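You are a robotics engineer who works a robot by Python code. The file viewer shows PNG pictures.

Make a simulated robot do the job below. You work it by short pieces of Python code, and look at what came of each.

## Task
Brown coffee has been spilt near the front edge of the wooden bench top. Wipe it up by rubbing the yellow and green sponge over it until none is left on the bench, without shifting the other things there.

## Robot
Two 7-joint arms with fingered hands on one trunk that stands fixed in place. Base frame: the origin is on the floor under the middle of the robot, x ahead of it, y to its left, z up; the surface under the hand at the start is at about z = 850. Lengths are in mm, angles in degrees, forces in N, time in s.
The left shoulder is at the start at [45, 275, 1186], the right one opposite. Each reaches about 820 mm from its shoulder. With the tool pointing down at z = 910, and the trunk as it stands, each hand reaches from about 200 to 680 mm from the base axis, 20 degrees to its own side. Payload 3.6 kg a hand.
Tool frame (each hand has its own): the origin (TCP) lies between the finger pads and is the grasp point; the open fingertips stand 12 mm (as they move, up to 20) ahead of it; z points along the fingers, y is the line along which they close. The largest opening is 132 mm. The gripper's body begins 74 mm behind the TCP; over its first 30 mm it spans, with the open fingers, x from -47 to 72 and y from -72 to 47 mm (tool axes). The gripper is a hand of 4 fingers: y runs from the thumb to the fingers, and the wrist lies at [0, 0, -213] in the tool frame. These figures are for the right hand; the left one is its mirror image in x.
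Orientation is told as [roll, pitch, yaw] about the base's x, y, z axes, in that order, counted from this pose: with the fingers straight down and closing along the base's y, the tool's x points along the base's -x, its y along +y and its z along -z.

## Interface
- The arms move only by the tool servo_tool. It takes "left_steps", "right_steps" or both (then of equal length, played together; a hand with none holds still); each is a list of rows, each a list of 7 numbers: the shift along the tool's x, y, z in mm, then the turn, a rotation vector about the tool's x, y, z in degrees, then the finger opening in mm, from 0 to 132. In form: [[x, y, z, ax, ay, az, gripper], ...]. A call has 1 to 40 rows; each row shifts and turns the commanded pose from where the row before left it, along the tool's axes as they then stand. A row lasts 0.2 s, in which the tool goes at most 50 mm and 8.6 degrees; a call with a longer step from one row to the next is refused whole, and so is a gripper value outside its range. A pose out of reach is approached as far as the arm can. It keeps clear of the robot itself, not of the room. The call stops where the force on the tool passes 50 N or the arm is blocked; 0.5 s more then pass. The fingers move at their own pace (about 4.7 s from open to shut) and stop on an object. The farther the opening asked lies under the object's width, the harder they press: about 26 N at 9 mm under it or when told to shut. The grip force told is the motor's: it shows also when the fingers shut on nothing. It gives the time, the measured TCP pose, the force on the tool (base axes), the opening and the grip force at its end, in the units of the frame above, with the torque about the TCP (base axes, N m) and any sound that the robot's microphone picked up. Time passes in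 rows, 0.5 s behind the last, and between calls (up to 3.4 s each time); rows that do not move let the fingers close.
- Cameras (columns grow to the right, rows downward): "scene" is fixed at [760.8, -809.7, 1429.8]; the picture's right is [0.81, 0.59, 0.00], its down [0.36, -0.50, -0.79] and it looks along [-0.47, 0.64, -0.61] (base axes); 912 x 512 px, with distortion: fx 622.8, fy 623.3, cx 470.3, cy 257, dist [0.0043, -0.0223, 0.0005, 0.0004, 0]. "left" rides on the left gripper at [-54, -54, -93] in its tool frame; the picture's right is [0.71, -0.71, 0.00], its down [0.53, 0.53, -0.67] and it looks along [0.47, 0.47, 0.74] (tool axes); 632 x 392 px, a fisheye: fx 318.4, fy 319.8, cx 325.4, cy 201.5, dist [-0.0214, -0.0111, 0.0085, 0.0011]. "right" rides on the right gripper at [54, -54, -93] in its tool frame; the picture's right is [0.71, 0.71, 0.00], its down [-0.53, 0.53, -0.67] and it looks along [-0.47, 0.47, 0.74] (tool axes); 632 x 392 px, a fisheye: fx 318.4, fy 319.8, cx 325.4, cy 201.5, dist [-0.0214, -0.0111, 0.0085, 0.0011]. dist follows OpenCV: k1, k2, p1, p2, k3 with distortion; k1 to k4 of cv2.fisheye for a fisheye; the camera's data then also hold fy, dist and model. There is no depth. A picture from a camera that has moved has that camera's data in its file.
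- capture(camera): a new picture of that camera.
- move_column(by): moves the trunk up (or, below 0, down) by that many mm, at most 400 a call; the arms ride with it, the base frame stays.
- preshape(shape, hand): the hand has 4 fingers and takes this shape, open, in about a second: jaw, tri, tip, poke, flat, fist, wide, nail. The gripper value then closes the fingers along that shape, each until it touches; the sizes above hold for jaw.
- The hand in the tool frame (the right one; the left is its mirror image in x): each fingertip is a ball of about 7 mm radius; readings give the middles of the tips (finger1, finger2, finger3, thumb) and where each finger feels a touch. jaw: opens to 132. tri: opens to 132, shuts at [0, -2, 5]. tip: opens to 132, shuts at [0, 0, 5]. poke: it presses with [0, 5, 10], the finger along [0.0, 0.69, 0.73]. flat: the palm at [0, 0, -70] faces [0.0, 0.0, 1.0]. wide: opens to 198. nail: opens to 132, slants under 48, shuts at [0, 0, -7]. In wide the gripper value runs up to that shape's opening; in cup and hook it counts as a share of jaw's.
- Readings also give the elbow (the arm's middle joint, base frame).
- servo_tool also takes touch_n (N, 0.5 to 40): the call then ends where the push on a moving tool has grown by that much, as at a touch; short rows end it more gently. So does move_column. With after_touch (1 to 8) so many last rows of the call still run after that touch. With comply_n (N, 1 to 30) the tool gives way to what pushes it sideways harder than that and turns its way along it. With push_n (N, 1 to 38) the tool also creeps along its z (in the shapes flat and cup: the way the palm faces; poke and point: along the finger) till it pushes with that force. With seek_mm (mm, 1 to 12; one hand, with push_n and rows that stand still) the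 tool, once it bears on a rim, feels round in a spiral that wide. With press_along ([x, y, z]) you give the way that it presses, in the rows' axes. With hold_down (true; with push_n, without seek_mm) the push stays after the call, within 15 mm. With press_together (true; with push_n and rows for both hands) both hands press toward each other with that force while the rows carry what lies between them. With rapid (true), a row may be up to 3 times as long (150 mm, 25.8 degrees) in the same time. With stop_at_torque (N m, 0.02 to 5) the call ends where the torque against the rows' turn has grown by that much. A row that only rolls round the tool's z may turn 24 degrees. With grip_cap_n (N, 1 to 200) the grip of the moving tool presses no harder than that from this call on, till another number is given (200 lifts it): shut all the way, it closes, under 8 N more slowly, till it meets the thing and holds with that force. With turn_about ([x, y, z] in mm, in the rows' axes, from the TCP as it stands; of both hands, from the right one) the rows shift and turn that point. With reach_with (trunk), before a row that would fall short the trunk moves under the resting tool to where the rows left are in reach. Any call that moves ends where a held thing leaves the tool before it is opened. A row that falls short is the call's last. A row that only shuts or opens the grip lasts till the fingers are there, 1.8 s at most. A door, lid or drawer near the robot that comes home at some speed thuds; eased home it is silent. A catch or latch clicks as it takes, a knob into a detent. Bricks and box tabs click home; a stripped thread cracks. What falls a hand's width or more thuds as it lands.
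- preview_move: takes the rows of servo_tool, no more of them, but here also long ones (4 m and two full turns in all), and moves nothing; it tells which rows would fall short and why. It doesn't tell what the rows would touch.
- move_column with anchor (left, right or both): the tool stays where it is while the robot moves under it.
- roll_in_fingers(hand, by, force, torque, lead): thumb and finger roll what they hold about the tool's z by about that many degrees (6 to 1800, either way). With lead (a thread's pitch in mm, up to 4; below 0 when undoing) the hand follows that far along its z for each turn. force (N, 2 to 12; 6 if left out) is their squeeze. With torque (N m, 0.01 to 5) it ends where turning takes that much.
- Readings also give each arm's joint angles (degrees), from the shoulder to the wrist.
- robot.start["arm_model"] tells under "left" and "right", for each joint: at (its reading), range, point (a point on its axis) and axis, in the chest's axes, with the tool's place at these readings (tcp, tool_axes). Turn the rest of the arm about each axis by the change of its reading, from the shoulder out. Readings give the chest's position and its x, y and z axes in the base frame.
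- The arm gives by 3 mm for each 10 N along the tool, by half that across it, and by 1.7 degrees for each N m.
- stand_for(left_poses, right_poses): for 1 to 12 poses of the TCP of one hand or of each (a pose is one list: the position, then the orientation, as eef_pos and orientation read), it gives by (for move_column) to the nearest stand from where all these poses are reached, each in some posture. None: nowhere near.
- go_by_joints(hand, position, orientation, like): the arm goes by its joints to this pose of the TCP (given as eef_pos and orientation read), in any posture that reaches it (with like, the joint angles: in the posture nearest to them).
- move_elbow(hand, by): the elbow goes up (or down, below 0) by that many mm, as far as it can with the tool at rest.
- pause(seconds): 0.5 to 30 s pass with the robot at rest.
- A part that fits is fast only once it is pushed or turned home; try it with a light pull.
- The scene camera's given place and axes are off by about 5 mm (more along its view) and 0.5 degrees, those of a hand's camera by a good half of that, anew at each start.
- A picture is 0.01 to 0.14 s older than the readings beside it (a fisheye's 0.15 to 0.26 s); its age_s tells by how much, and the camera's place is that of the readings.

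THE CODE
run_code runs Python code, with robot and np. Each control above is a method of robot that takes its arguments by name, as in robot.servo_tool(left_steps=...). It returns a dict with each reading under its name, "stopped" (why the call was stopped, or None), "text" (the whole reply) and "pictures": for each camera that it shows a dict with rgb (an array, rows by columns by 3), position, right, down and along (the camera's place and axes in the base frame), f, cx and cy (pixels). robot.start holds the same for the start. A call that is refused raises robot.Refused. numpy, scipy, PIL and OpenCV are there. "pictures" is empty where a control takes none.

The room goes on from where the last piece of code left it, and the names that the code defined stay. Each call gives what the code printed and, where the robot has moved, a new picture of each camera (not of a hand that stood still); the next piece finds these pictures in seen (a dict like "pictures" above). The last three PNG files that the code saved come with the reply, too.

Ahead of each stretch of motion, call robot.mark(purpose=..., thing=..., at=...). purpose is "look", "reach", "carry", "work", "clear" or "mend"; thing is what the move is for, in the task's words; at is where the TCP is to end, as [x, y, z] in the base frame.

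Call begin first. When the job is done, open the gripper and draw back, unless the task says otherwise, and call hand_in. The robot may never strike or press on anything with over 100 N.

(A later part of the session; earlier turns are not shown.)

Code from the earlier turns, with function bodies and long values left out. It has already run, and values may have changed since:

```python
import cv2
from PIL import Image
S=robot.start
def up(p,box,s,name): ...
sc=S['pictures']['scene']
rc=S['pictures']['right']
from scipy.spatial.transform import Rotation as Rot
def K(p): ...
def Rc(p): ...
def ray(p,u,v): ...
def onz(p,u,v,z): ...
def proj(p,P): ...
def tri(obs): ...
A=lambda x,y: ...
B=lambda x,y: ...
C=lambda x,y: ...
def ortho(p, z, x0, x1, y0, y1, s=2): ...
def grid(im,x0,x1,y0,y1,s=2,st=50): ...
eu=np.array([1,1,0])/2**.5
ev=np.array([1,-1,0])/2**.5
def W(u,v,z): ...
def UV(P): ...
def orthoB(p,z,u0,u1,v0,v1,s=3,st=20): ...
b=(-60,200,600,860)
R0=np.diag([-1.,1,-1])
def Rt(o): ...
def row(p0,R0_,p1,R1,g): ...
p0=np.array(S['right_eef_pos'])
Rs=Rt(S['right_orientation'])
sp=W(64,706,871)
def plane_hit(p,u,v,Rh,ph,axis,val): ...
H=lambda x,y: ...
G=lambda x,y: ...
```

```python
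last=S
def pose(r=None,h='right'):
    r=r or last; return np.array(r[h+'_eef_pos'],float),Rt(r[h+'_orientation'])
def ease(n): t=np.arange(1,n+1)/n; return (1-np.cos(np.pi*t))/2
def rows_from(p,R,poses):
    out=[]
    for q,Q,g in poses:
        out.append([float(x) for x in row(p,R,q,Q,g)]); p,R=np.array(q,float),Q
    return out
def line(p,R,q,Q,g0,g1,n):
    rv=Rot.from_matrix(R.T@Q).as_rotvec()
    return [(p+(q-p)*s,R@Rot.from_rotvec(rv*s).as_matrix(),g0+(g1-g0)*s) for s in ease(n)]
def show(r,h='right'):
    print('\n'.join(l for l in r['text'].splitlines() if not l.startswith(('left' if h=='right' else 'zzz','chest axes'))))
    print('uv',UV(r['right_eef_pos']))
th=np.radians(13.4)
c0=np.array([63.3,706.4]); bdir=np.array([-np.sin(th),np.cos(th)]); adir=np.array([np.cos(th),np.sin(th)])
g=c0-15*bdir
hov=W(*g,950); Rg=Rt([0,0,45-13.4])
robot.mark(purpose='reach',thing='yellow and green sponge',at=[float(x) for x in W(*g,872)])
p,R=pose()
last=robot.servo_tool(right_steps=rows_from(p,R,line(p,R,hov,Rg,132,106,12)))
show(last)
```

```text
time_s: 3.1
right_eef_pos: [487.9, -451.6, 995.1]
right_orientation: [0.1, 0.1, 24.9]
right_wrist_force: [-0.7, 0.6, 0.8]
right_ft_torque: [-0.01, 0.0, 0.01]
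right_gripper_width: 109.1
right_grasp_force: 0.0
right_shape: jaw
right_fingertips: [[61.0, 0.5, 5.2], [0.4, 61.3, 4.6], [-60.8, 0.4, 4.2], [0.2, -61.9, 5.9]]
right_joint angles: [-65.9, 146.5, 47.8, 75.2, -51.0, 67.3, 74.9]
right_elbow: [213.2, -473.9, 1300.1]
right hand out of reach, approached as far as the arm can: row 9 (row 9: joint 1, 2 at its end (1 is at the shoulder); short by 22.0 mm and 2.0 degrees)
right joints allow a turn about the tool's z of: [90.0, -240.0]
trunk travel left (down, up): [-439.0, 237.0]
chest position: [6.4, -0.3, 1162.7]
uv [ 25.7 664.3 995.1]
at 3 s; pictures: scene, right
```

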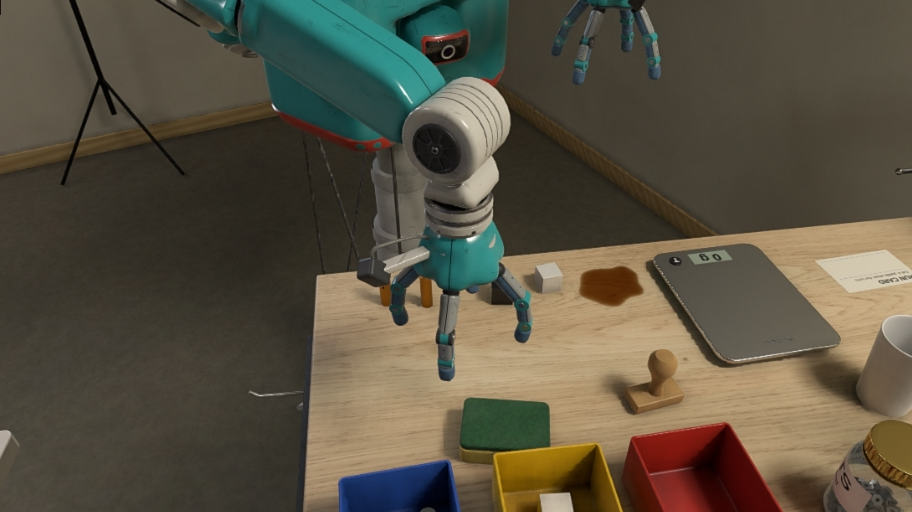

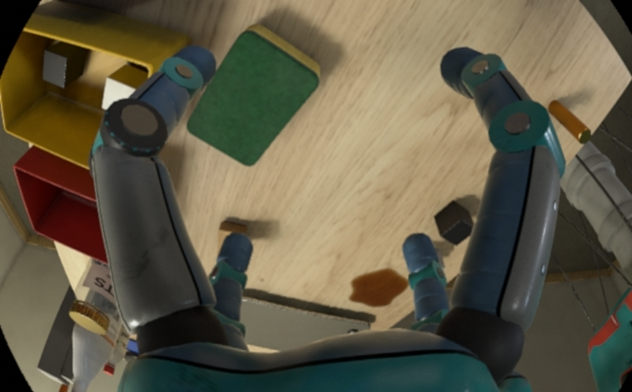

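```python
from scipy.optimize import least_squares
pic1=dict(seen)
def fk(q,h='right',r=None):
    r=r or last; m=S['arm_model'][h]
    R=np.eye(3);t=np.zeros(3);pts=[]
    for i in range(7):
        a=np.array(m['axis'][i]);a=a/np.linalg.norm(a);c=np.array(m['point'][i])
        pts.append(R@c+t)
        Ri=Rot.from_rotvec(a*np.radians(q[i]-m['at'][i])).as_matrix()
        t=R@(c-Ri@c)+t;R=R@Ri
    Cx=np.array(r['chest axes']).T;cp=np.array(r['chest position'])
    return Cx@(R@np.array(m['tcp'])+t)+cp, Cx@R@np.array(m['tool_axes']).T, np.array([Cx@x+cp for x in pts])
q0=np.array(last['right_joint angles']); print(fk(q0))
rng=np.array(S['arm_model']['right']['range'])
def ik(P,R,qs,ez=None,lim=True):
    def f(q):
        p,Q,pts=fk(q); e=list(p-P)+list(3*Rot.from_matrix(Q.T@R).as_rotvec(degrees=True))+list(0.003*(q-qs))
        if ez is not None: e.append(0.3*(pts[3][2]-ez))
        return e
    s=least_squares(f,np.clip(qs,rng[:,0]+.01,rng[:,1]-.01),bounds=(rng[:,0],rng[:,1]) if lim else (-np.inf,np.inf))
    p,Q,pts=fk(s.x); return s.x,round(float(np.linalg.norm(p-P)),1),pts[3]
p,R=pose(); q=q0
for ez in range(1300,1080,-20):
    q,e,el=ik(p,R,q,ez); print(ez,q,e,el)
print()
for nm,P,Q in [('hov',hov,Rg),('grasp',W(*g,872),Rg),('w',W(268,520,872),Rt([0,0,10])),('w2',W(268,420,872),Rt([0,0,10]))]:
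    for ez in (1240,1200,1160,1120):
        print(nm,ez,*ik(P,Q,q,ez))
```

```text
(array([ 487.2, -452.2,  997.6]), array([[-0.9, -0.4,  0. ],
       [-0.4,  0.9,  0. ],
       [-0. ,  0. , -1. ]]), array([[  25.5, -214.8, 1163.7],
       [   7.4, -279.3, 1175.5],
       [  62.7, -341.3, 1218.7],
       [ 214.3, -476.3, 1304.4],
       [ 308.9, -483.1, 1285.8],
       [ 487.1, -452.6, 1210.5],
       [ 487.1, -452.5, 1155.4]]))
1300 [-66.  147.   47.3  74.9 -50.5  67.   74.6] 0.1 [ 216.1 -474.5 1304.1]
1280 [-66.  147.   47.2  74.9 -50.5  66.9  74.5] 0.2 [ 216.1 -474.6 1304.1]
1260 [-66.  147.   47.2  74.9 -50.4  66.9  74.5] 0.3 [ 216.1 -474.6 1304.1]
1240 [-66.  147.   47.2  74.9 -50.3  66.9  74.4] 0.4 [ 216.1 -474.6 1304. ]
1220 [-66.  147.   47.1  74.9 -50.3  66.9  74.3] 0.5 [ 216.1 -474.6 1304. ]
1200 [-66.  147.   47.1  74.9 -50.2  66.8  74.3] 0.6 [ 216.1 -474.7 1304. ]
1180 [-66.  147.   47.   74.9 -50.2  66.8  74.2] 0.8 [ 216.  -474.7 1304. ]
1160 [-66.  147.   47.   74.9 -50.1  66.8  74.2] 0.9 [ 216.  -474.8 1304. ]
1140 [-66.  147.   47.   74.9 -50.1  66.7  74.2] 1.0 [ 216.  -474.8 1304. ]
1120 [-66.  146.9  47.   74.9 -50.   66.7  74.1] 1.1 [ 215.9 -474.9 1304. ]
1100 [-66.  146.9  46.9  74.9 -50.   66.7  74.1] 1.3 [ 215.9 -474.9 1303.9]

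hov 1240 [-66.  147.   42.4  80.6 -51.2  49.7  70. ] 29.9 [ 215.6 -476.2 1302.4]
hov 1200 [-66.  147.   42.3  80.6 -51.1  49.6  69.9] 29.9 [ 215.6 -476.3 1302.4]
hov 1160 [-66.  147.   42.3  80.5 -51.   49.5  69.8] 29.8 [ 215.6 -476.3 1302.4]
hov 1120 [-66.  147.   42.2  80.5 -50.9  49.5  69.6] 29.8 [ 215.6 -476.3 1302.3]
grasp 1240 [-66.  147.   33.2  89.6 -52.9  32.2  72.8] 60.3 [ 214.1 -479.6 1299.5]
grasp 1200 [-66.  147.   33.2  89.6 -52.8  32.2  72.7] 60.2 [ 214.1 -479.6 1299.5]
grasp 1160 [-66.  147.   33.1  89.6 -52.7  32.1  72.6] 60.2 [ 214.1 -479.6 1299.5]
grasp 1120 [-66.  147.   33.1  89.6 -52.6  32.1  72.5] 60.2 [ 214.1 -479.7 1299.5]
w 1240 [-66.  147.   51.9 110.  -76.9  26.1 132.8] 140.0 [ 216.5 -473.  1305.8]
w 1200 [-66.  147.   51.9 110.  -76.8  26.1 132.8] 140.0 [ 216.5 -473.  1305.8]
w 1160 [-66.  147.   51.9 110.  -76.8  26.  132.8] 139.9 [ 216.5 -473.  1305.8]
w 1120 [-66.  147.   51.8 110.  -76.8  26.  132.7] 139.9 [ 216.5 -473.  1305.8]
w2 1240 [-66.  147.   55.8 119.7 -83.2  26.4 145.8] 142.7 [ 216.7 -471.8 1307.3]
w2 1200 [-66.  147.   55.7 119.7 -83.2  26.4 145.8] 142.6 [ 216.7 -471.8 1307.3]
w2 1160 [-66.  147.   55.7 119.7 -83.2  26.3 145.8] 142.6 [ 216.7 -471.8 1307.3]
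w2 1120 [-66.  147.   55.6 119.7 -83.2  26.2 145.8] 142.6 [ 216.7 -471.8 1307.2]
at 3 s; pictures: none, as the robot has not moved
```

```python
def ikq(P,R,qs,j,val):
    def f(q):
        p,Q,pts=fk(q); return list(p-P)+list(3*Rot.from_matrix(Q.T@R).as_rotvec(degrees=True))+list(0.003*(q-qs))+[5*(q[j]-val)]
    s=least_squares(f,qs); p,Q,pts=fk(s.x); return s.x,round(float(np.linalg.norm(p-P)),1),pts[3]
for nm,P,Q in [('now',p,R),('hov',hov,Rg),('grasp',W(*g,872),Rg),('w2',W(268,420,872),Rt([0,0,10]))]:
    q=np.array([70,45,-60,70,-50,70,0.]);print(nm)
    for v in range(-100,61,15):
        q,e,el=ikq(P,Q,q,2,v); print(q,e,el)
rows=[row(p,R,hov,Rg,106),row(hov,Rg,W(*g,872),Rg,106)]
print(robot.preview_move(right_steps=rows)['text'])
rc1=pic1['right']
b=(-60,200,600,860)
Image.fromarray(np.hstack([orthoB(rc1,z,*b,2.5) for z in (880,925)])).save('a.png')
up(rc1,(0,0,360,280),4,'b.png')
def sponge_rect(p,z=880):
    im=orthoB(p,z,-20,150,640,780,4,0)
    h=im.astype(int); m=((h[...,1]>h[...,0]+8)&(h[...,1]>h[...,2]+14)).astype(np.uint8)
    c=max(cv2.findContours(m,cv2.RETR_EXTERNAL,cv2.CHAIN_APPROX_NONE)[0],key=len)[:,0].astype(np.float32)
    return cv2.minAreaRect(np.c_[150-c[:,0]/4,780-c[:,1]/4].astype(np.float32))
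print(sponge_rect(rc1))
```

```text
now
[  94.7   80.2 -100.    86.7  -71.8   76.6   86.1] 0.0 [ 215.1 -527.1 1266.5]
[ 84.5  80.4 -85.   86.8 -77.1  82.   87.6] 0.0 [ 213.3 -535.2 1242.2]
[ 74.4  79.2 -70.   86.6 -82.3  87.7  88.6] 0.0 [ 212.9 -540.3 1216.3]
[ 64.9  76.5 -55.   86.3 -88.1  94.   89.2] 0.0 [ 214.2 -542.2 1187.5]
[ 56.5  71.8 -40.   85.9 -95.2 101.5  88.9] 0.0 [ 217.8 -539.3 1153.9]
[  49.9   64.6  -25.    85.5 -104.7  110.5   87.2] 0.0 [ 225.2 -528.1 1114.7]
[  45.9   54.5  -10.    85.2 -118.3  121.1   82.6] 0.0 [ 238.3 -503.4 1071.7]
[  45.3   41.9    5.    85.2 -138.3  131.7   72.2] 0.0 [ 257.9 -460.7 1033.1]
[  48.2   28.7   20.    85.4 -166.3  138.6   53.8] 0.0 [ 281.7 -403.4 1011.2]
[  54.    16.8   35.    85.8 -197.1  138.2   32.1] 0.0 [ 304.9 -342.8 1012.4]
[  61.9    7.6   50.    86.2 -221.9  131.6   15.6] 0.0 [ 323.8 -289.6 1033.6]
hov
[  89.5   69.1 -100.    72.8  -70.9   73.1   75.4] 0.0 [ 262.2 -497.  1237.7]
[ 80.9  69.4 -85.   72.8 -78.8  79.1  77.1] 0.0 [ 258.3 -505.8 1211.8]
[ 72.4  68.1 -70.   72.7 -86.6  85.4  77.9] 0.0 [ 255.9 -510.3 1184.1]
[ 64.5  65.2 -55.   72.4 -94.9  92.2  77.8] 0.0 [ 255.2 -510.1 1154.2]
[  57.7   60.4  -40.    72.1 -104.6   99.7   76.5] 0.0 [ 256.6 -503.5 1121.6]
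[  52.5   53.6  -25.    71.8 -116.4  107.8   73.3] 0.0 [ 260.8 -488.3 1087.3]
[  49.6   44.9  -10.    71.6 -131.5  115.9   67.4] 0.0 [ 268.8 -462.2 1054.3]
[  49.1   34.9    5.    71.5 -150.5  122.8   57.7] 0.0 [ 280.6 -424.6 1028.4]
[  51.3   24.6   20.    71.7 -172.8  126.3   44.7] 0.0 [ 295.2 -379.4 1015.5]
[  55.8   15.4   35.    72.  -195.5  125.6   30.9] 0.0 [ 310.5 -333.1 1018.3]
[  62.1    8.1   50.    72.3 -215.5  121.    19.4] 0.0 [ 324.5 -291.8 1035.1]
grasp
[  81.1   64.7 -100.    69.7  -73.1   65.3   75.1] 0.0 [ 274.4 -491.4 1197.5]
[ 73.   65.  -85.   69.7 -81.9  71.6  76.6] 0.0 [ 266.5 -500.3 1171.8]
[ 64.9  63.7 -70.   69.6 -90.5  78.2  77. ] 0.0 [ 260.  -504.4 1144.2]
[ 57.5  60.7 -55.   69.3 -99.5  85.1  76.4] 0.0 [ 255.  -503.2 1114.2]
[  51.1   55.9  -40.    69.  -109.7   92.5   74.5] 0.0 [ 251.9 -495.3 1082.1]
[  46.3   49.2  -25.    68.7 -121.7  100.2   70.7] 0.0 [ 251.5 -478.7 1049.1]
[  43.5   40.8  -10.    68.5 -136.4  107.6   64.5] 0.0 [ 254.9 -452.  1018.1]
[  43.1   31.2    5.    68.5 -153.9  113.4   55.5] 0.0 [ 262.7 -415.4  994.4]
[  45.1   21.6   20.    68.6 -173.5  116.4   44.3] 0.0 [ 274.6 -372.8  982.6]
[  49.3   13.    35.    68.9 -193.   115.9   32.7] 0.0 [ 288.9 -330.   984.8]
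[  55.2    6.2   50.    69.2 -210.7  112.2   22.5] 0.0 [ 303.9 -292.1  999.5]
w2
[  92.7   34.3 -100.    85.   -80.8   64.7  145.9] 0.0 [ 353.3 -335.4 1203.7]
[ 82.5  34.7 -85.   85.1 -91.8  75.7 146.7] 0.0 [ 349.4 -352.1 1156.7]
[  72.6   32.4  -70.    84.9 -102.5   86.9  145.3] 0.0 [ 340.5 -356.5 1106.9]
[  63.2   27.3  -55.    84.6 -114.4   98.1  141.5] 0.0 [ 326.3 -346.9 1056.2]
[  54.8   19.2  -40.    84.2 -129.   109.   134.5] 0.0 [ 306.6 -321.  1008.3]
[  48.3    8.3  -25.    83.8 -147.9  118.3  123.2] 0.0 [ 282.4 -277.9  970.3]
[  44.5   -4.4  -10.    83.5 -171.   123.3  107.6] 0.0 [ 257.  -222.1  950.8]
[  43.9  -17.     5.    83.5 -194.3  122.7   91.3] 0.0 [ 235.2 -165.   953.2]
[  46.7  -27.7   20.    83.7 -213.   117.9   78.7] 0.0 [ 220.3 -117.5  971.6]
[  52.4  -35.7   35.    84.1 -226.4  111.8   70.5] 0.0 [211.8 -83.1 996.7]
[  60.2  -41.1   50.    84.5 -235.9  105.7   65.3] 0.0 [ 207.9  -59.5 1022.7]
right hand would fall short: row 1, 2 (row 1: joint 1, 2 at its end (1 is at the shoulder); short by 64.0 mm and 6.0 degrees; another posture of the arm reaches the last pose; with reach_with the robot looks for a place from which the rows are in reach)
right fingertips at the last pose, as now bent (base frame): [[484.0, -474.0, 866.0], [504.0, -390.0, 866.0], [588.0, -410.0, 866.0], [569.0, -495.0, 866.0]]
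((63.947959899902344, 708.6044921875), (96.12248229980469, 65.0345230102539), 13.869686126708984)
at 3 s; pictures: scene, a.png, b.png
```

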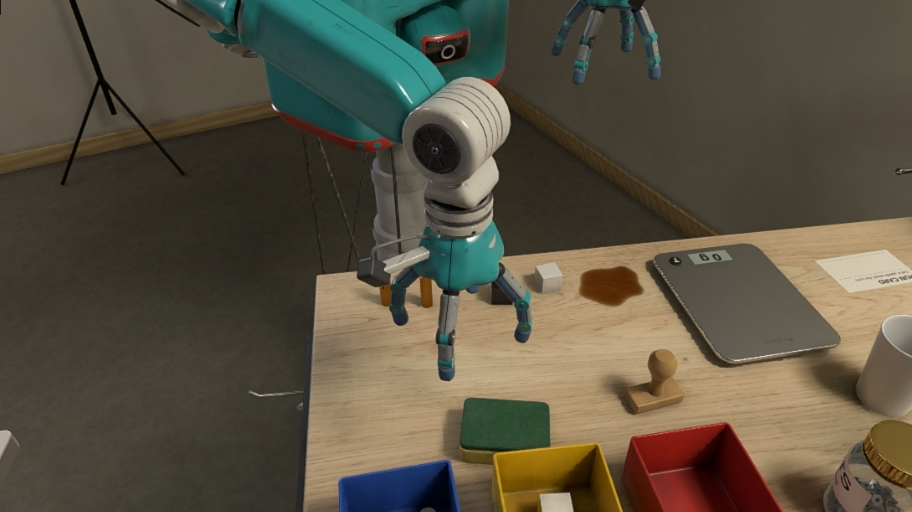

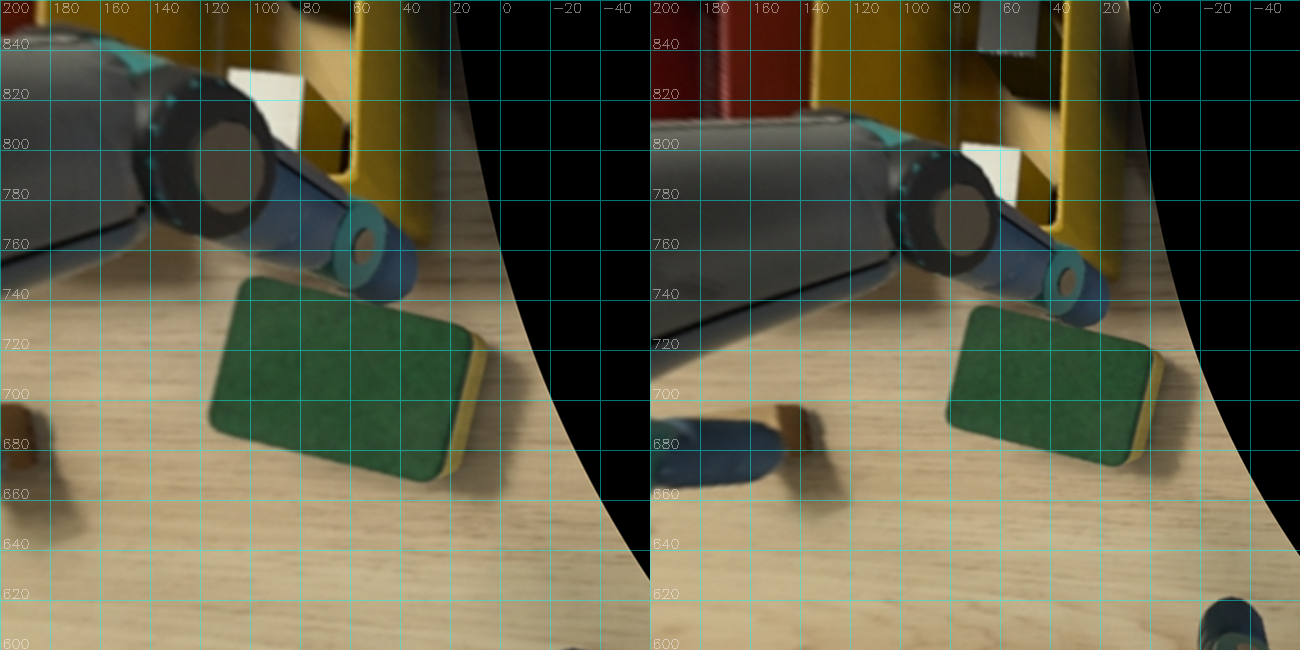

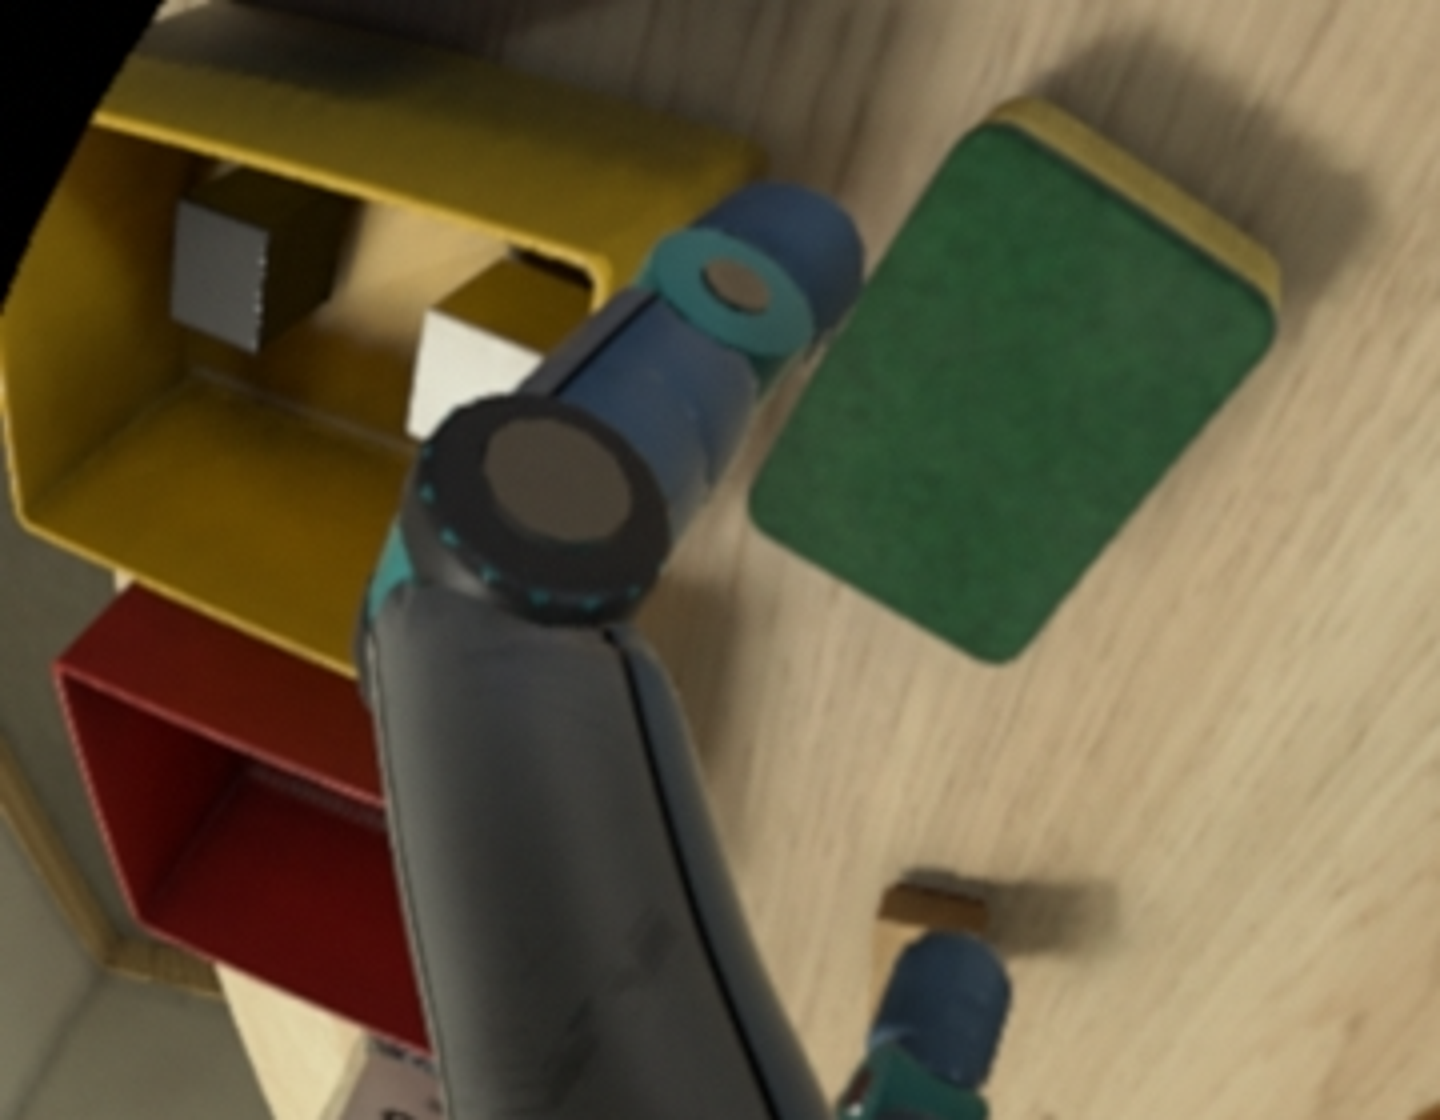

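```python
tips=np.array(last['right_fingertips'])
for z in (960,995):
  for v in (-85,-60,-40):
    q1,e,el=ikq(W(*g,z),Rg,np.array([70,65,-60,70,-90,90,77.]),2,v)
    print(z,q1)
    for s in np.linspace(0,1,7):
        P,Q,pts=fk(q0+(q1-q0)*s); T=P+tips@Q.T
        print('   ',UV(P),'tilt',round(np.degrees(np.arccos(-Q[2,2]))),'tipmin',round(T[:,2].min()-7),'el',pts[3])
```

```text
960 [ 81.9  69.8 -85.   72.9 -78.4  80.1  77. ]
code9:9: RuntimeWarning: invalid value encountered in arccos
  print('   ',UV(P),'tilt',round(np.degrees(np.arccos(-Q[2,2]))),'tipmin',round(T[:,2].min()-7),'el',pts[3])
Traceback (most recent call last):
  File "code9", line 9, in <module>
    print('   ',UV(P),'tilt',round(np.degrees(np.arccos(-Q[2,2]))),'tipmin',round(T[:,2].min()-7),'el',pts[3])
                             ~~~~~^^^^^^^^^^^^^^^^^^^^^^^^^^^^^^^^
ValueError: cannot convert float NaN to integer
at 3 s; pictures: none, as the robot has not moved
```

```python
for z in (960,995):
  for v in (-85,-60,-40):
    q1,e,el=ikq(W(*g,z),Rg,np.array([70,65,-60,70,-90,90,77.]),2,v)
    print(z,q1)
    for s in np.linspace(0,1,7):
        P,Q,pts=fk(q0+(q1-q0)*s); T=P+tips@Q.T
        print('   ',UV(P),'tilt',round(np.degrees(np.arccos(min(1,-Q[2,2])))),'tipmin',round(T[:,2].min()-7),'el',pts[3])
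```

```text
960 [ 81.9  69.8 -85.   72.9 -78.4  80.1  77. ]
    [ 24.8 664.3 997.6] tilt 0 tipmin 985 el [ 214.3 -476.3 1304.4]
    [-105.6  737.8 1089.7] tilt 11 tipmin 1068 el [ 135.6 -514.3 1338.4]
    [-212.5  754.2 1093.7] tilt 13 tipmin 1070 el [  72.9 -552.7 1314.4]
    [-235.4  748.9 1026.6] tilt 11 tipmin 1003 el [  58.4 -581.  1255.2]
    [-164.3  735.9  954.1] tilt 12 tipmin 932 el [ 100.2 -587.  1199.1]
    [-44.7 714.  927.7] tilt 11 tipmin 905 el [ 179.1 -562.1 1180.9]
    [ 66.8 691.8 960. ] tilt 0 tipmin 947 el [ 257.5 -505.9 1216.5]
960 [ 68.   66.7 -60.   72.6 -91.5  90.9  78. ]
    [ 24.8 664.3 997.6] tilt 0 tipmin 985 el [ 214.3 -476.3 1304.4]
    [-101.   735.  1089.5] tilt 11 tipmin 1068 el [ 137.4 -516.  1334.5]
    [-207.5  752.1 1100.2] tilt 13 tipmin 1078 el [  75.3 -554.4 1310. ]
    [-240.4  748.7 1041.8] tilt 10 tipmin 1020 el [  57.  -582.5 1249.8]
    [-182.6  739.5  970.3] tilt 9 tipmin 951 el [  92.7 -589.3 1186.9]
    [-64.1 721.4 936.9] tilt 8 tipmin 916 el [ 169.1 -566.2 1153.8]
    [ 66.8 691.8 960. ] tilt 0 tipmin 947 el [ 255.3 -510.9 1169.3]
960 [  58.7   60.8  -40.    72.2 -104.   100.6   76.6]
    [ 24.8 664.3 997.6] tilt 0 tipmin 985 el [ 214.3 -476.3 1304.4]
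    [-101.4  734.  1090.8] tilt 11 tipmin 1069 el [ 136.3 -519.3 1330.5]
    [-210.3  750.9 1103.8] tilt 13 tipmin 1082 el [  73.5 -558.7 1302.1]
    [-249.   747.9 1047.6] tilt 9 tipmin 1027 el [  53.9 -586.1 1237. ]
    [-197.3  740.5  975. ] tilt 7 tipmin 957 el [  88.5 -590.7 1166.6]
    [-77.4 724.9 938.2] tilt 7 tipmin 919 el [ 166.  -564.1 1123.1]
    [ 66.8 691.8 960. ] tilt 0 tipmin 947 el [ 257.4 -503.8 1126.6]
995 [ 85.6  70.9 -85.   72.7 -77.   83.8  76.7]
    [ 24.8 664.3 997.6] tilt 0 tipmin 985 el [ 214.3 -476.3 1304.4]
    [-103.3  736.2 1094.2] tilt 11 tipmin 1073 el [ 135.3 -513.3 1339.9]
    [-208.2  751.6 1102.4] tilt 13 tipmin 1078 el [  72.5 -551.4 1316.9]
    [-229.5  746.8 1040.2] tilt 12 tipmin 1016 el [  58.6 -579.9 1259. ]
    [-158.3  735.   974.1] tilt 13 tipmin 951 el [ 101.4 -586.1 1205.4]
    [-40.7 714.2 955.1] tilt 11 tipmin 931 el [ 179.9 -561.2 1191.7]
    [ 66.8 691.8 995. ] tilt 0 tipmin 982 el [ 255.  -505.1 1232.4]
995 [ 71.7  67.9 -60.   72.4 -89.9  94.3  77.9]
    [ 24.8 664.3 997.6] tilt 0 tipmin 985 el [ 214.3 -476.3 1304.4]
    [ -98.5  733.3 1094. ] tilt 11 tipmin 1072 el [ 137.2 -515.  1336. ]
    [-202.9  749.4 1108.9] tilt 13 tipmin 1086 el [  75.2 -553.1 1312.6]
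    [-234.1  746.3 1055.2] tilt 10 tipmin 1033 el [  57.7 -581.4 1253.7]
    [-176.1  738.2  990.1] tilt 10 tipmin 970 el [  94.8 -588.5 1193.3]
    [-59.6 721.1 964.1] tilt 9 tipmin 943 el [ 171.7 -565.5 1164.7]
    [ 66.8 691.8 995. ] tilt 0 tipmin 982 el [ 255.9 -510.2 1186.1]
995 [  62.3   62.   -40.    72.  -102.3  104.    76.8]
    [ 24.8 664.3 997.6] tilt 0 tipmin 985 el [ 214.3 -476.3 1304.4]
    [ -98.7  732.3 1095.2] tilt 11 tipmin 1074 el [ 136.3 -518.3 1332.1]
    [-205.4  748.2 1112.4] tilt 13 tipmin 1091 el [  73.7 -557.4 1304.7]
    [-242.4  745.5 1061. ] tilt 9 tipmin 1040 el [  55.3 -585.  1241. ]
    [-190.3  739.2  994.8] tilt 7 tipmin 976 el [  91.7 -590.1 1173.4]
    [-72.5 724.6 965.5] tilt 7 tipmin 946 el [ 170.4 -563.8 1134.6]
    [ 66.8 691.8 995. ] tilt 0 tipmin 982 el [ 260.8 -503.6 1144.3]
at 3 s; pictures: none, as the robot has not moved
```

```python
c0=np.array([64.3,707.3]); th=np.radians(13.6); bdir=np.array([-np.sin(th),np.cos(th)]); adir=np.array([np.cos(th),np.sin(th)])
g=c0-15*bdir; Rg=Rt([0,0,45-13.6])
q1,e,el=ikq(W(*g,1005),Rg,np.array([70,65,-60,70,-90,90,77.]),2,-55)
robot.mark(purpose='reach',thing='yellow and green sponge',at=[float(x) for x in W(*g,1005)])
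try:
    last=robot.go_by_joints(hand='right',position=[float(x) for x in W(*g,1005)],orientation=[0,0,31.4],like=[float(x) for x in q1])
    show(last)
except robot.Refused as e: print('refused',e)
```

```text
time_s: 8.0
right_eef_pos: [537.6, -441.0, 1005.3]
right_orientation: [0.3, -0.2, 31.4]
right_wrist_force: [0.1, -0.1, -0.8]
right_ft_torque: [0.03, -0.02, -0.01]
right_gripper_width: 109.1
right_grasp_force: 0.1
right_shape: jaw
right_fingertips: [[61.0, 0.5, 5.2], [0.4, 61.3, 4.6], [-60.8, 0.4, 4.2], [0.2, -61.9, 5.9]]
right_joint angles: [70.4, 66.8, -54.3, 71.6, -92.4, 98.1, 77.7]
right_elbow: [256.5, -510.8, 1182.9]
trunk travel left (down, up): [-439.0, 237.0]
chest position: [6.6, -0.3, 1163.0]
uv [  68.3  692.  1005.3]
at 8 s; pictures: scene, right
```

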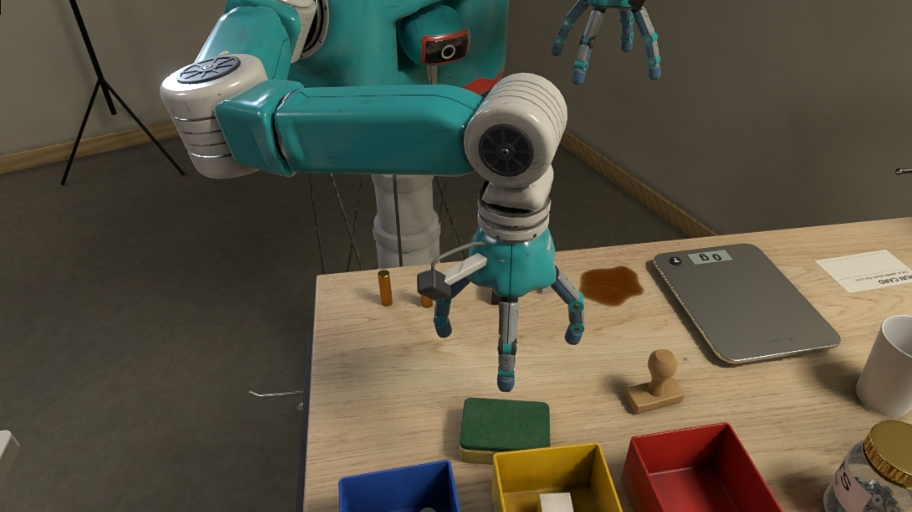

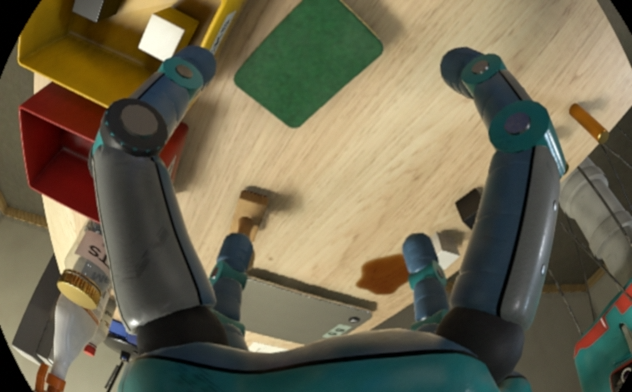

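```python
pic2=dict(seen); r2=last
rc2=pic2['right']; sc2=pic2['scene']
for z in (878,880,882,884): print(z,sponge_rect(sc,z),sponge_rect(rc,z),sponge_rect(rc1,z),sponge_rect(rc2,z),sep='\n   ')
def overlay(p,r,box,s,name,extra=()):
    im=np.array(Image.fromarray(p['rgb']).crop(box).resize(((box[2]-box[0])*s,(box[3]-box[1])*s),Image.BICUBIC))
    P,Q=pose(r)
    for t in np.array(r['right_fingertips']):
        X=P+Q@t; d=X-p['position']; d/=np.linalg.norm(d); e1=np.cross(d,[0,0,1.]); e1/=np.linalg.norm(e1); e2=np.cross(d,e1)
        c=np.array([X+7*(np.cos(a)*e1+np.sin(a)*e2) for a in np.linspace(0,2*np.pi,30)])
        uv=(proj(p,c)-box[:2]+.5)*s-.5
        cv2.polylines(im,[uv.round().astype(np.int32)],True,(255,0,0),1)
    for c in extra:
        uv=(proj(p,c)-box[:2]+.5)*s-.5
        cv2.polylines(im,[uv.round().astype(np.int32)],True,(255,0,255),1)
    Image.fromarray(im).save(name)
overlay(sc2,last,(400,280,640,480),5,'a.png')
overlay(rc2,last,(130,0,520,290),3,'b.png')
b=(-20,160,650,830)
Image.fromarray(np.vstack([np.hstack([orthoB(p_,z,*b,2.5) for z in (851,880,925)]) for p_ in (sc,rc1,rc2)])).save('c.png')
print(UV(rc2['position']))
```

```text
878
   ((65.4587631225586, 703.805419921875), (93.8249282836914, 65.47523498535156), 13.225801467895508)
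   ((62.941162109375, 708.4853515625), (96.77171325683594, 65.12081909179688), 14.03624439239502)
   ((64.98707580566406, 708.7017822265625), (97.00731658935547, 65.73431396484375), 13.722296714782715)
   ((67.21879577636719, 709.25537109375), (96.9088363647461, 66.03699493408203), 13.458683013916016)
880
   ((65.13798522949219, 705.2670288085938), (93.44512176513672, 65.11531066894531), 13.201086044311523)
   ((61.4560661315918, 707.6770629882812), (96.1288070678711, 64.79255676269531), 13.940589904785156)
   ((63.947959899902344, 708.6044921875), (96.12248229980469, 65.0345230102539), 13.869686126708984)
   ((66.60105895996094, 709.4750366210938), (96.06306457519531, 65.43850708007812), 13.458683967590332)
882
   ((64.79527282714844, 706.7347412109375), (93.1082763671875, 64.88567352294922), 13.182965278625488)
   ((60.02941131591797, 706.8824462890625), (95.68030548095703, 64.39320373535156), 14.03624439239502)
   ((62.879798889160156, 708.494384765625), (95.2066650390625, 64.4930191040039), 13.851418495178223)
   ((66.01338958740234, 709.7164306640625), (95.15025329589844, 64.80879211425781), 13.455842971801758)
884
   ((64.3989486694336, 708.154541015625), (92.83111572265625, 64.6135482788086), 13.109208106994629)
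   ((58.59558868408203, 706.11767578125), (95.07395935058594, 64.09004211425781), 14.03624439239502)
   ((61.85901641845703, 708.3551025390625), (94.13214111328125, 63.922542572021484), 13.690048217773438)
   ((65.43209838867188, 709.9097900390625), (94.3862075805664, 64.23170471191406), 13.412358283996582)
[   2.1  732.6 1098.8]
at 8 s; pictures: a.png, b.png, c.png
```

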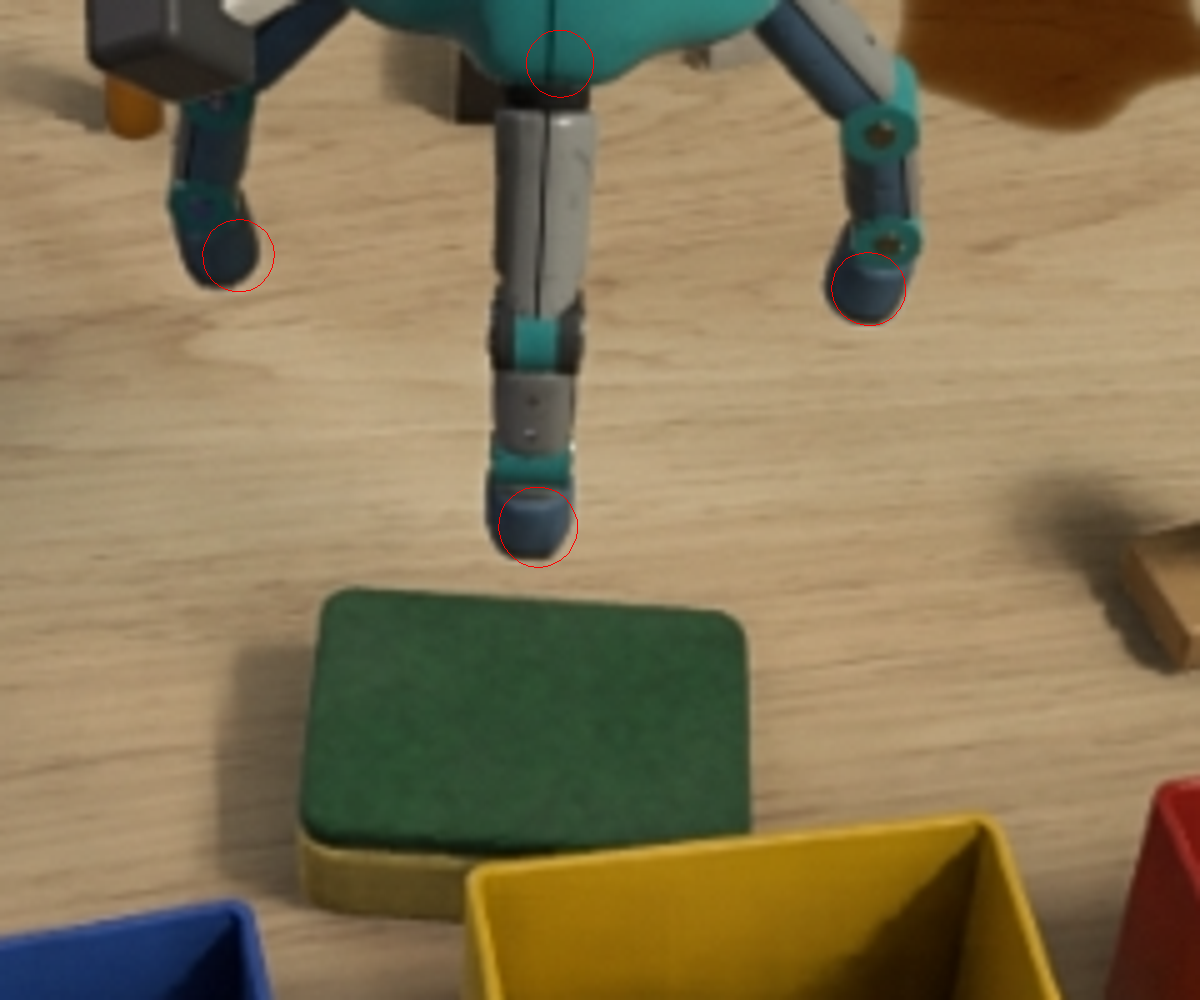

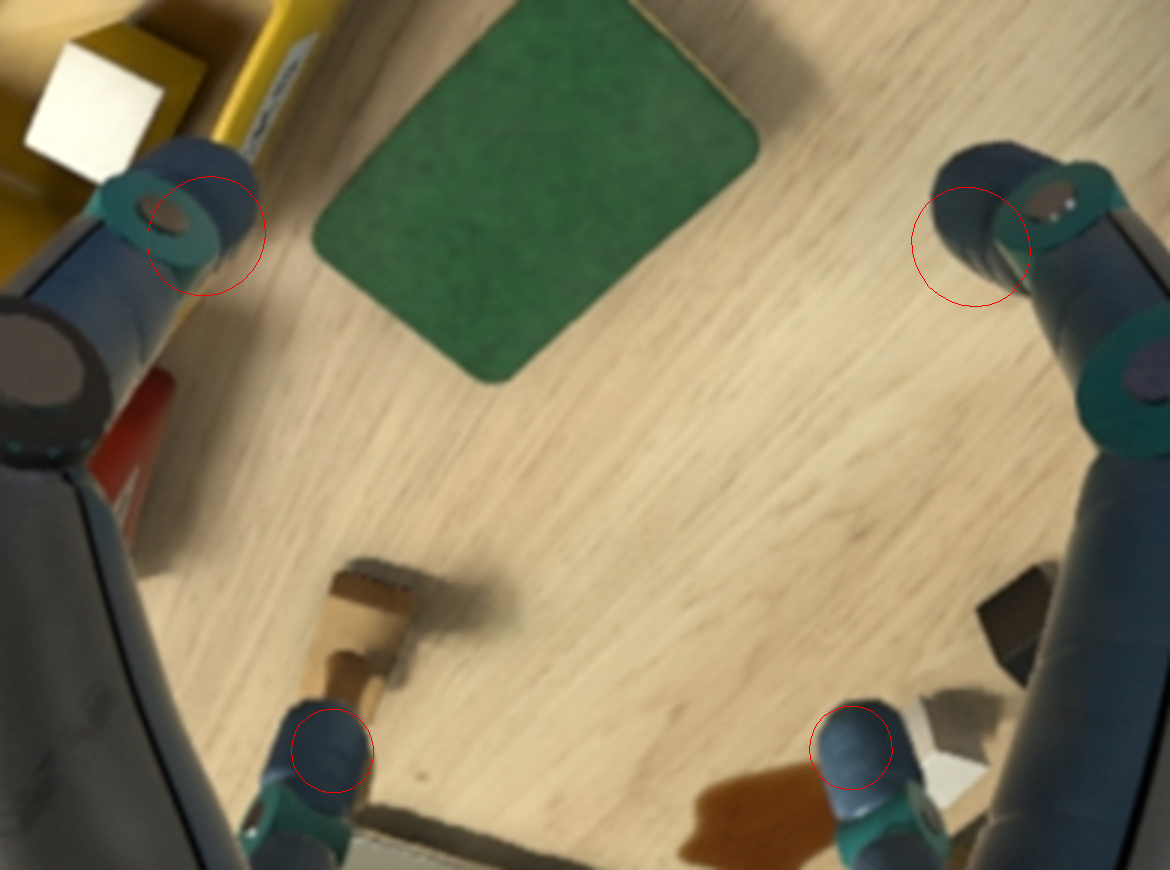

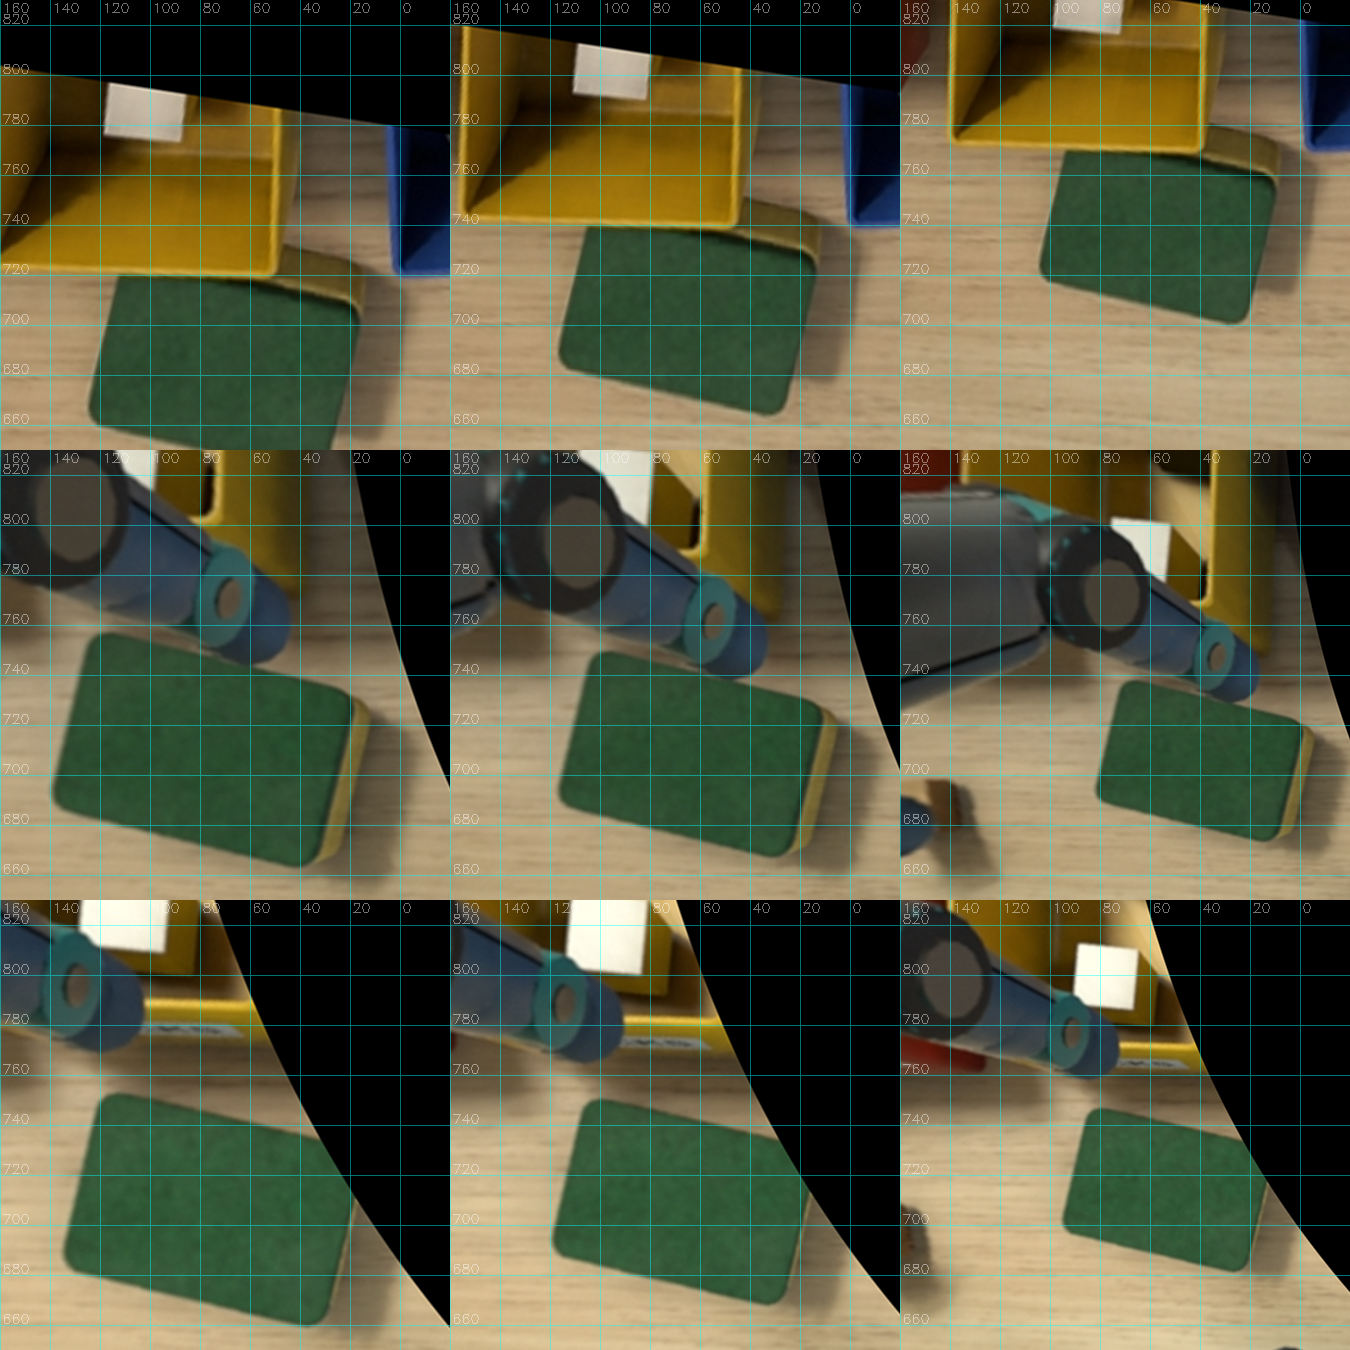

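```python
r1=dict(right_eef_pos=[487.9,-451.6,995.1],right_orientation=[.1,.1,24.9],right_fingertips=r2['right_fingertips'])
def adj(p,d):
    R=Rc(p); q=dict(p); R2=R@Rot.from_rotvec(d[3:],degrees=True).as_matrix()
    q['position']=p['position']+R@d[:3]; q['right'],q['down'],q['along']=R2.T; return q
def z2(box,s,x,y): return np.array([box[0]+(x+.5)/s-.5,box[1]+(y+.5)/s-.5])
nomt=lambda r_:np.array([[r_,0,5],[0,r_,5],[-r_,0,5],[0,-r_,5.]])
tipobs=[]
def addt(p,r,rr,i,uv,sig):
    P,Q=pose(r); tipobs.append((p,P+Q@nomt(rr)[i],uv,sig))
for i,q in {0:(219,250),3:(529,519),2:(865,287)}.items(): addt(sc,r2,61.3,i,z2((400,280),5,*q),1)
for i,q in {3:(499,960),2:(1098,915),1:(1097,655),0:(577,697)}.items(): addt(sc,S,72.5,i,z2((130,0),5,*q),1)
for i,q in {3:(200,196),0:(991,201),2:(324,741),1:(862,741)}.items(): addt(rc2,r2,61.3,i,z2((130,0),3,*q),3)
PL,QL=pose(S,'left')
for t,q in [((72.8,0,5),(217,307)),((0,-73,5),(350,474)),((0,73,5),(640,283)),((-72.8,0,5),(808,445))]:
    tipobs.append((sc,PL+QL@np.array(t),z2((520,0),6,*q),1))
def cont(p,mask_fn,z,b,n=60):
    im=orthoB(p,z,*b,4,0).astype(int); m=mask_fn(im).astype(np.uint8)
    m=cv2.morphologyEx(m,cv2.MORPH_OPEN,np.ones((5,5),np.uint8))
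    c=max(cv2.findContours(m,cv2.RETR_EXTERNAL,cv2.CHAIN_APPROX_NONE)[0],key=cv2.contourArea)[:,0].astype(float)
    c=c[np.linspace(0,len(c)-1,n).astype(int)]
    uvs=np.c_[b[1]-c[:,0]/4,b[3]-c[:,1]/4]
    return uvs
def rect_corners_px(p):
    rr=sponge_rect(p); pts=cv2.boxPoints(rr); pts=sorted(pts,key=lambda x:np.arctan2(x[1]-rr[0][1],x[0]-rr[0][0]))
    return proj(p,[W(*x,880) for x in pts])
spobs=[(p,rect_corners_px(p)) for p in (sc,rc,rc1,rc2)]
brown=lambda h:(h[...,0]>1.55*h[...,1])&(h[...,2]<70)&(h[...,0]>60)
def spill_c(p):
    c=cont(p,brown,851,(200,325,410,540),400).astype(np.float32); M=cv2.moments(c); return proj(p,W(M['m10']/M['m00'],M['m01']/M['m00'],851))[0]
feat=[[(sc,spill_c(sc)),(rc,spill_c(rc))],
      [(sc,np.array(A(981,556)[1:])),(rc,np.array(C(508,768)[1:])),(rc2,z2((130,0),3,421,776))],
      [(sc,np.array([316.5,275.3])),(rc,np.array([473.5,20.5]))]]
f0=[UV(onz(*f[0][:1],*f[0][1],851))[:2] for f in feat]
def res(x):
    ds,dh=x[:6],x[6:12]; cu,cv_,t,L,Wd,zt,zb=x[12:19]
    ad=lambda p:adj(p,dh if p['model']=='fisheye' else ds)
    e=list(ds/[4,4,7,.4,.4,.4])+list(dh/[2.5,2.5,4,.25,.25,.25])+[(zb-850)/2]
    for p,X,uv,s in tipobs: e+=list((proj(ad(p),X)[0]-uv)/s)
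    a=np.array([np.cos(np.radians(t)),np.sin(np.radians(t))]);b=np.array([-a[1],a[0]])
    cs=[W(*(np.array([cu,cv_])+i*L/2*a+j*Wd/2*b),zt) for i,j in [(-1,-1),(1,-1),(1,1),(-1,1)]]
    for p,uv in spobs: e+=list(((proj(ad(p),cs)-uv)/1.2).ravel())
    for k,f in enumerate(feat):
        for p,uv in f: e+=list((proj(ad(p),W(*x[19+2*k:21+2*k],zb))[0]-uv)/0.8)
    return np.array(e)
s=least_squares(res,np.r_[np.zeros(12),64,707,13.5,95,65,880,850,np.ravel(f0)],loss='soft_l1')
x=s.x; ds,dh=x[:6],x[6:12]
with np.printoptions(precision=2): print(ds,dh,x[12:19],x[19:],res(x),sep='\n')
cal=lambda p:adj(p,dh if p['model']=='fisheye' else ds)
for p_ in (sc,rc,rc1,rc2): print(sponge_rect(cal(p_),x[17]))
b=(-20,160,650,830)
Image.fromarray(np.vstack([np.hstack([orthoB(cal(p_),z,*b,2.5) for z in (x[18],x[17],925)]) for p_ in (sc,rc1,rc2)])).save('c.png')
```

```text
[-0.47 -0.82 -5.51 -0.08  0.24 -0.  ]
[-0.52  1.75  4.53 -0.15  0.38 -0.04]
[ 69.29 705.79  13.5   96.31  65.52 876.7  848.52]
[ 271.47  468.11  317.95  621.09 -148.47  381.64]
[-0.12 -0.2  -0.79 -0.2   0.61 -0.01 -0.21  0.7   1.13 -0.6   1.52 -0.17
 -0.74  1.5   0.52 -0.51 -0.97 -2.09  0.4   0.62 -0.09 -2.07 -0.22 -1.96
  0.66 -0.26 -0.78 -0.89  1.65 -0.91  1.32 -0.6  -0.35 -1.06 -0.36  1.44
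  0.09  0.22  0.14 -0.02  0.31 -0.65  0.38  0.38  0.13  1.69  0.45  1.71
  0.27  0.34 -0.08  0.17  0.51  0.32  0.31  0.05  0.45 -0.15  0.65 -0.39
  0.43  0.06  0.16 -0.17  0.37 -0.6   0.61  1.07 -0.9   0.69 -1.37  0.99
 -1.54  1.77 -1.04 -0.07 -0.07 -0.09  0.1   0.09 -0.28  0.26  0.97 -0.06
 -1.41 -0.16 -0.9  -0.46  0.03]
((68.0491943359375, 705.2908935546875), (94.62187194824219, 65.90606689453125), 13.240520477294922)
((68.3245849609375, 705.7618408203125), (96.31939697265625, 65.02745819091797), 13.392498016357422)
((68.82923889160156, 705.6490478515625), (96.48999786376953, 65.4222183227539), 13.495734214782715)
((70.8121337890625, 706.020263671875), (96.69294738769531, 65.90410614013672), 13.091893196105957)
at 8 s; pictures: c.png
```

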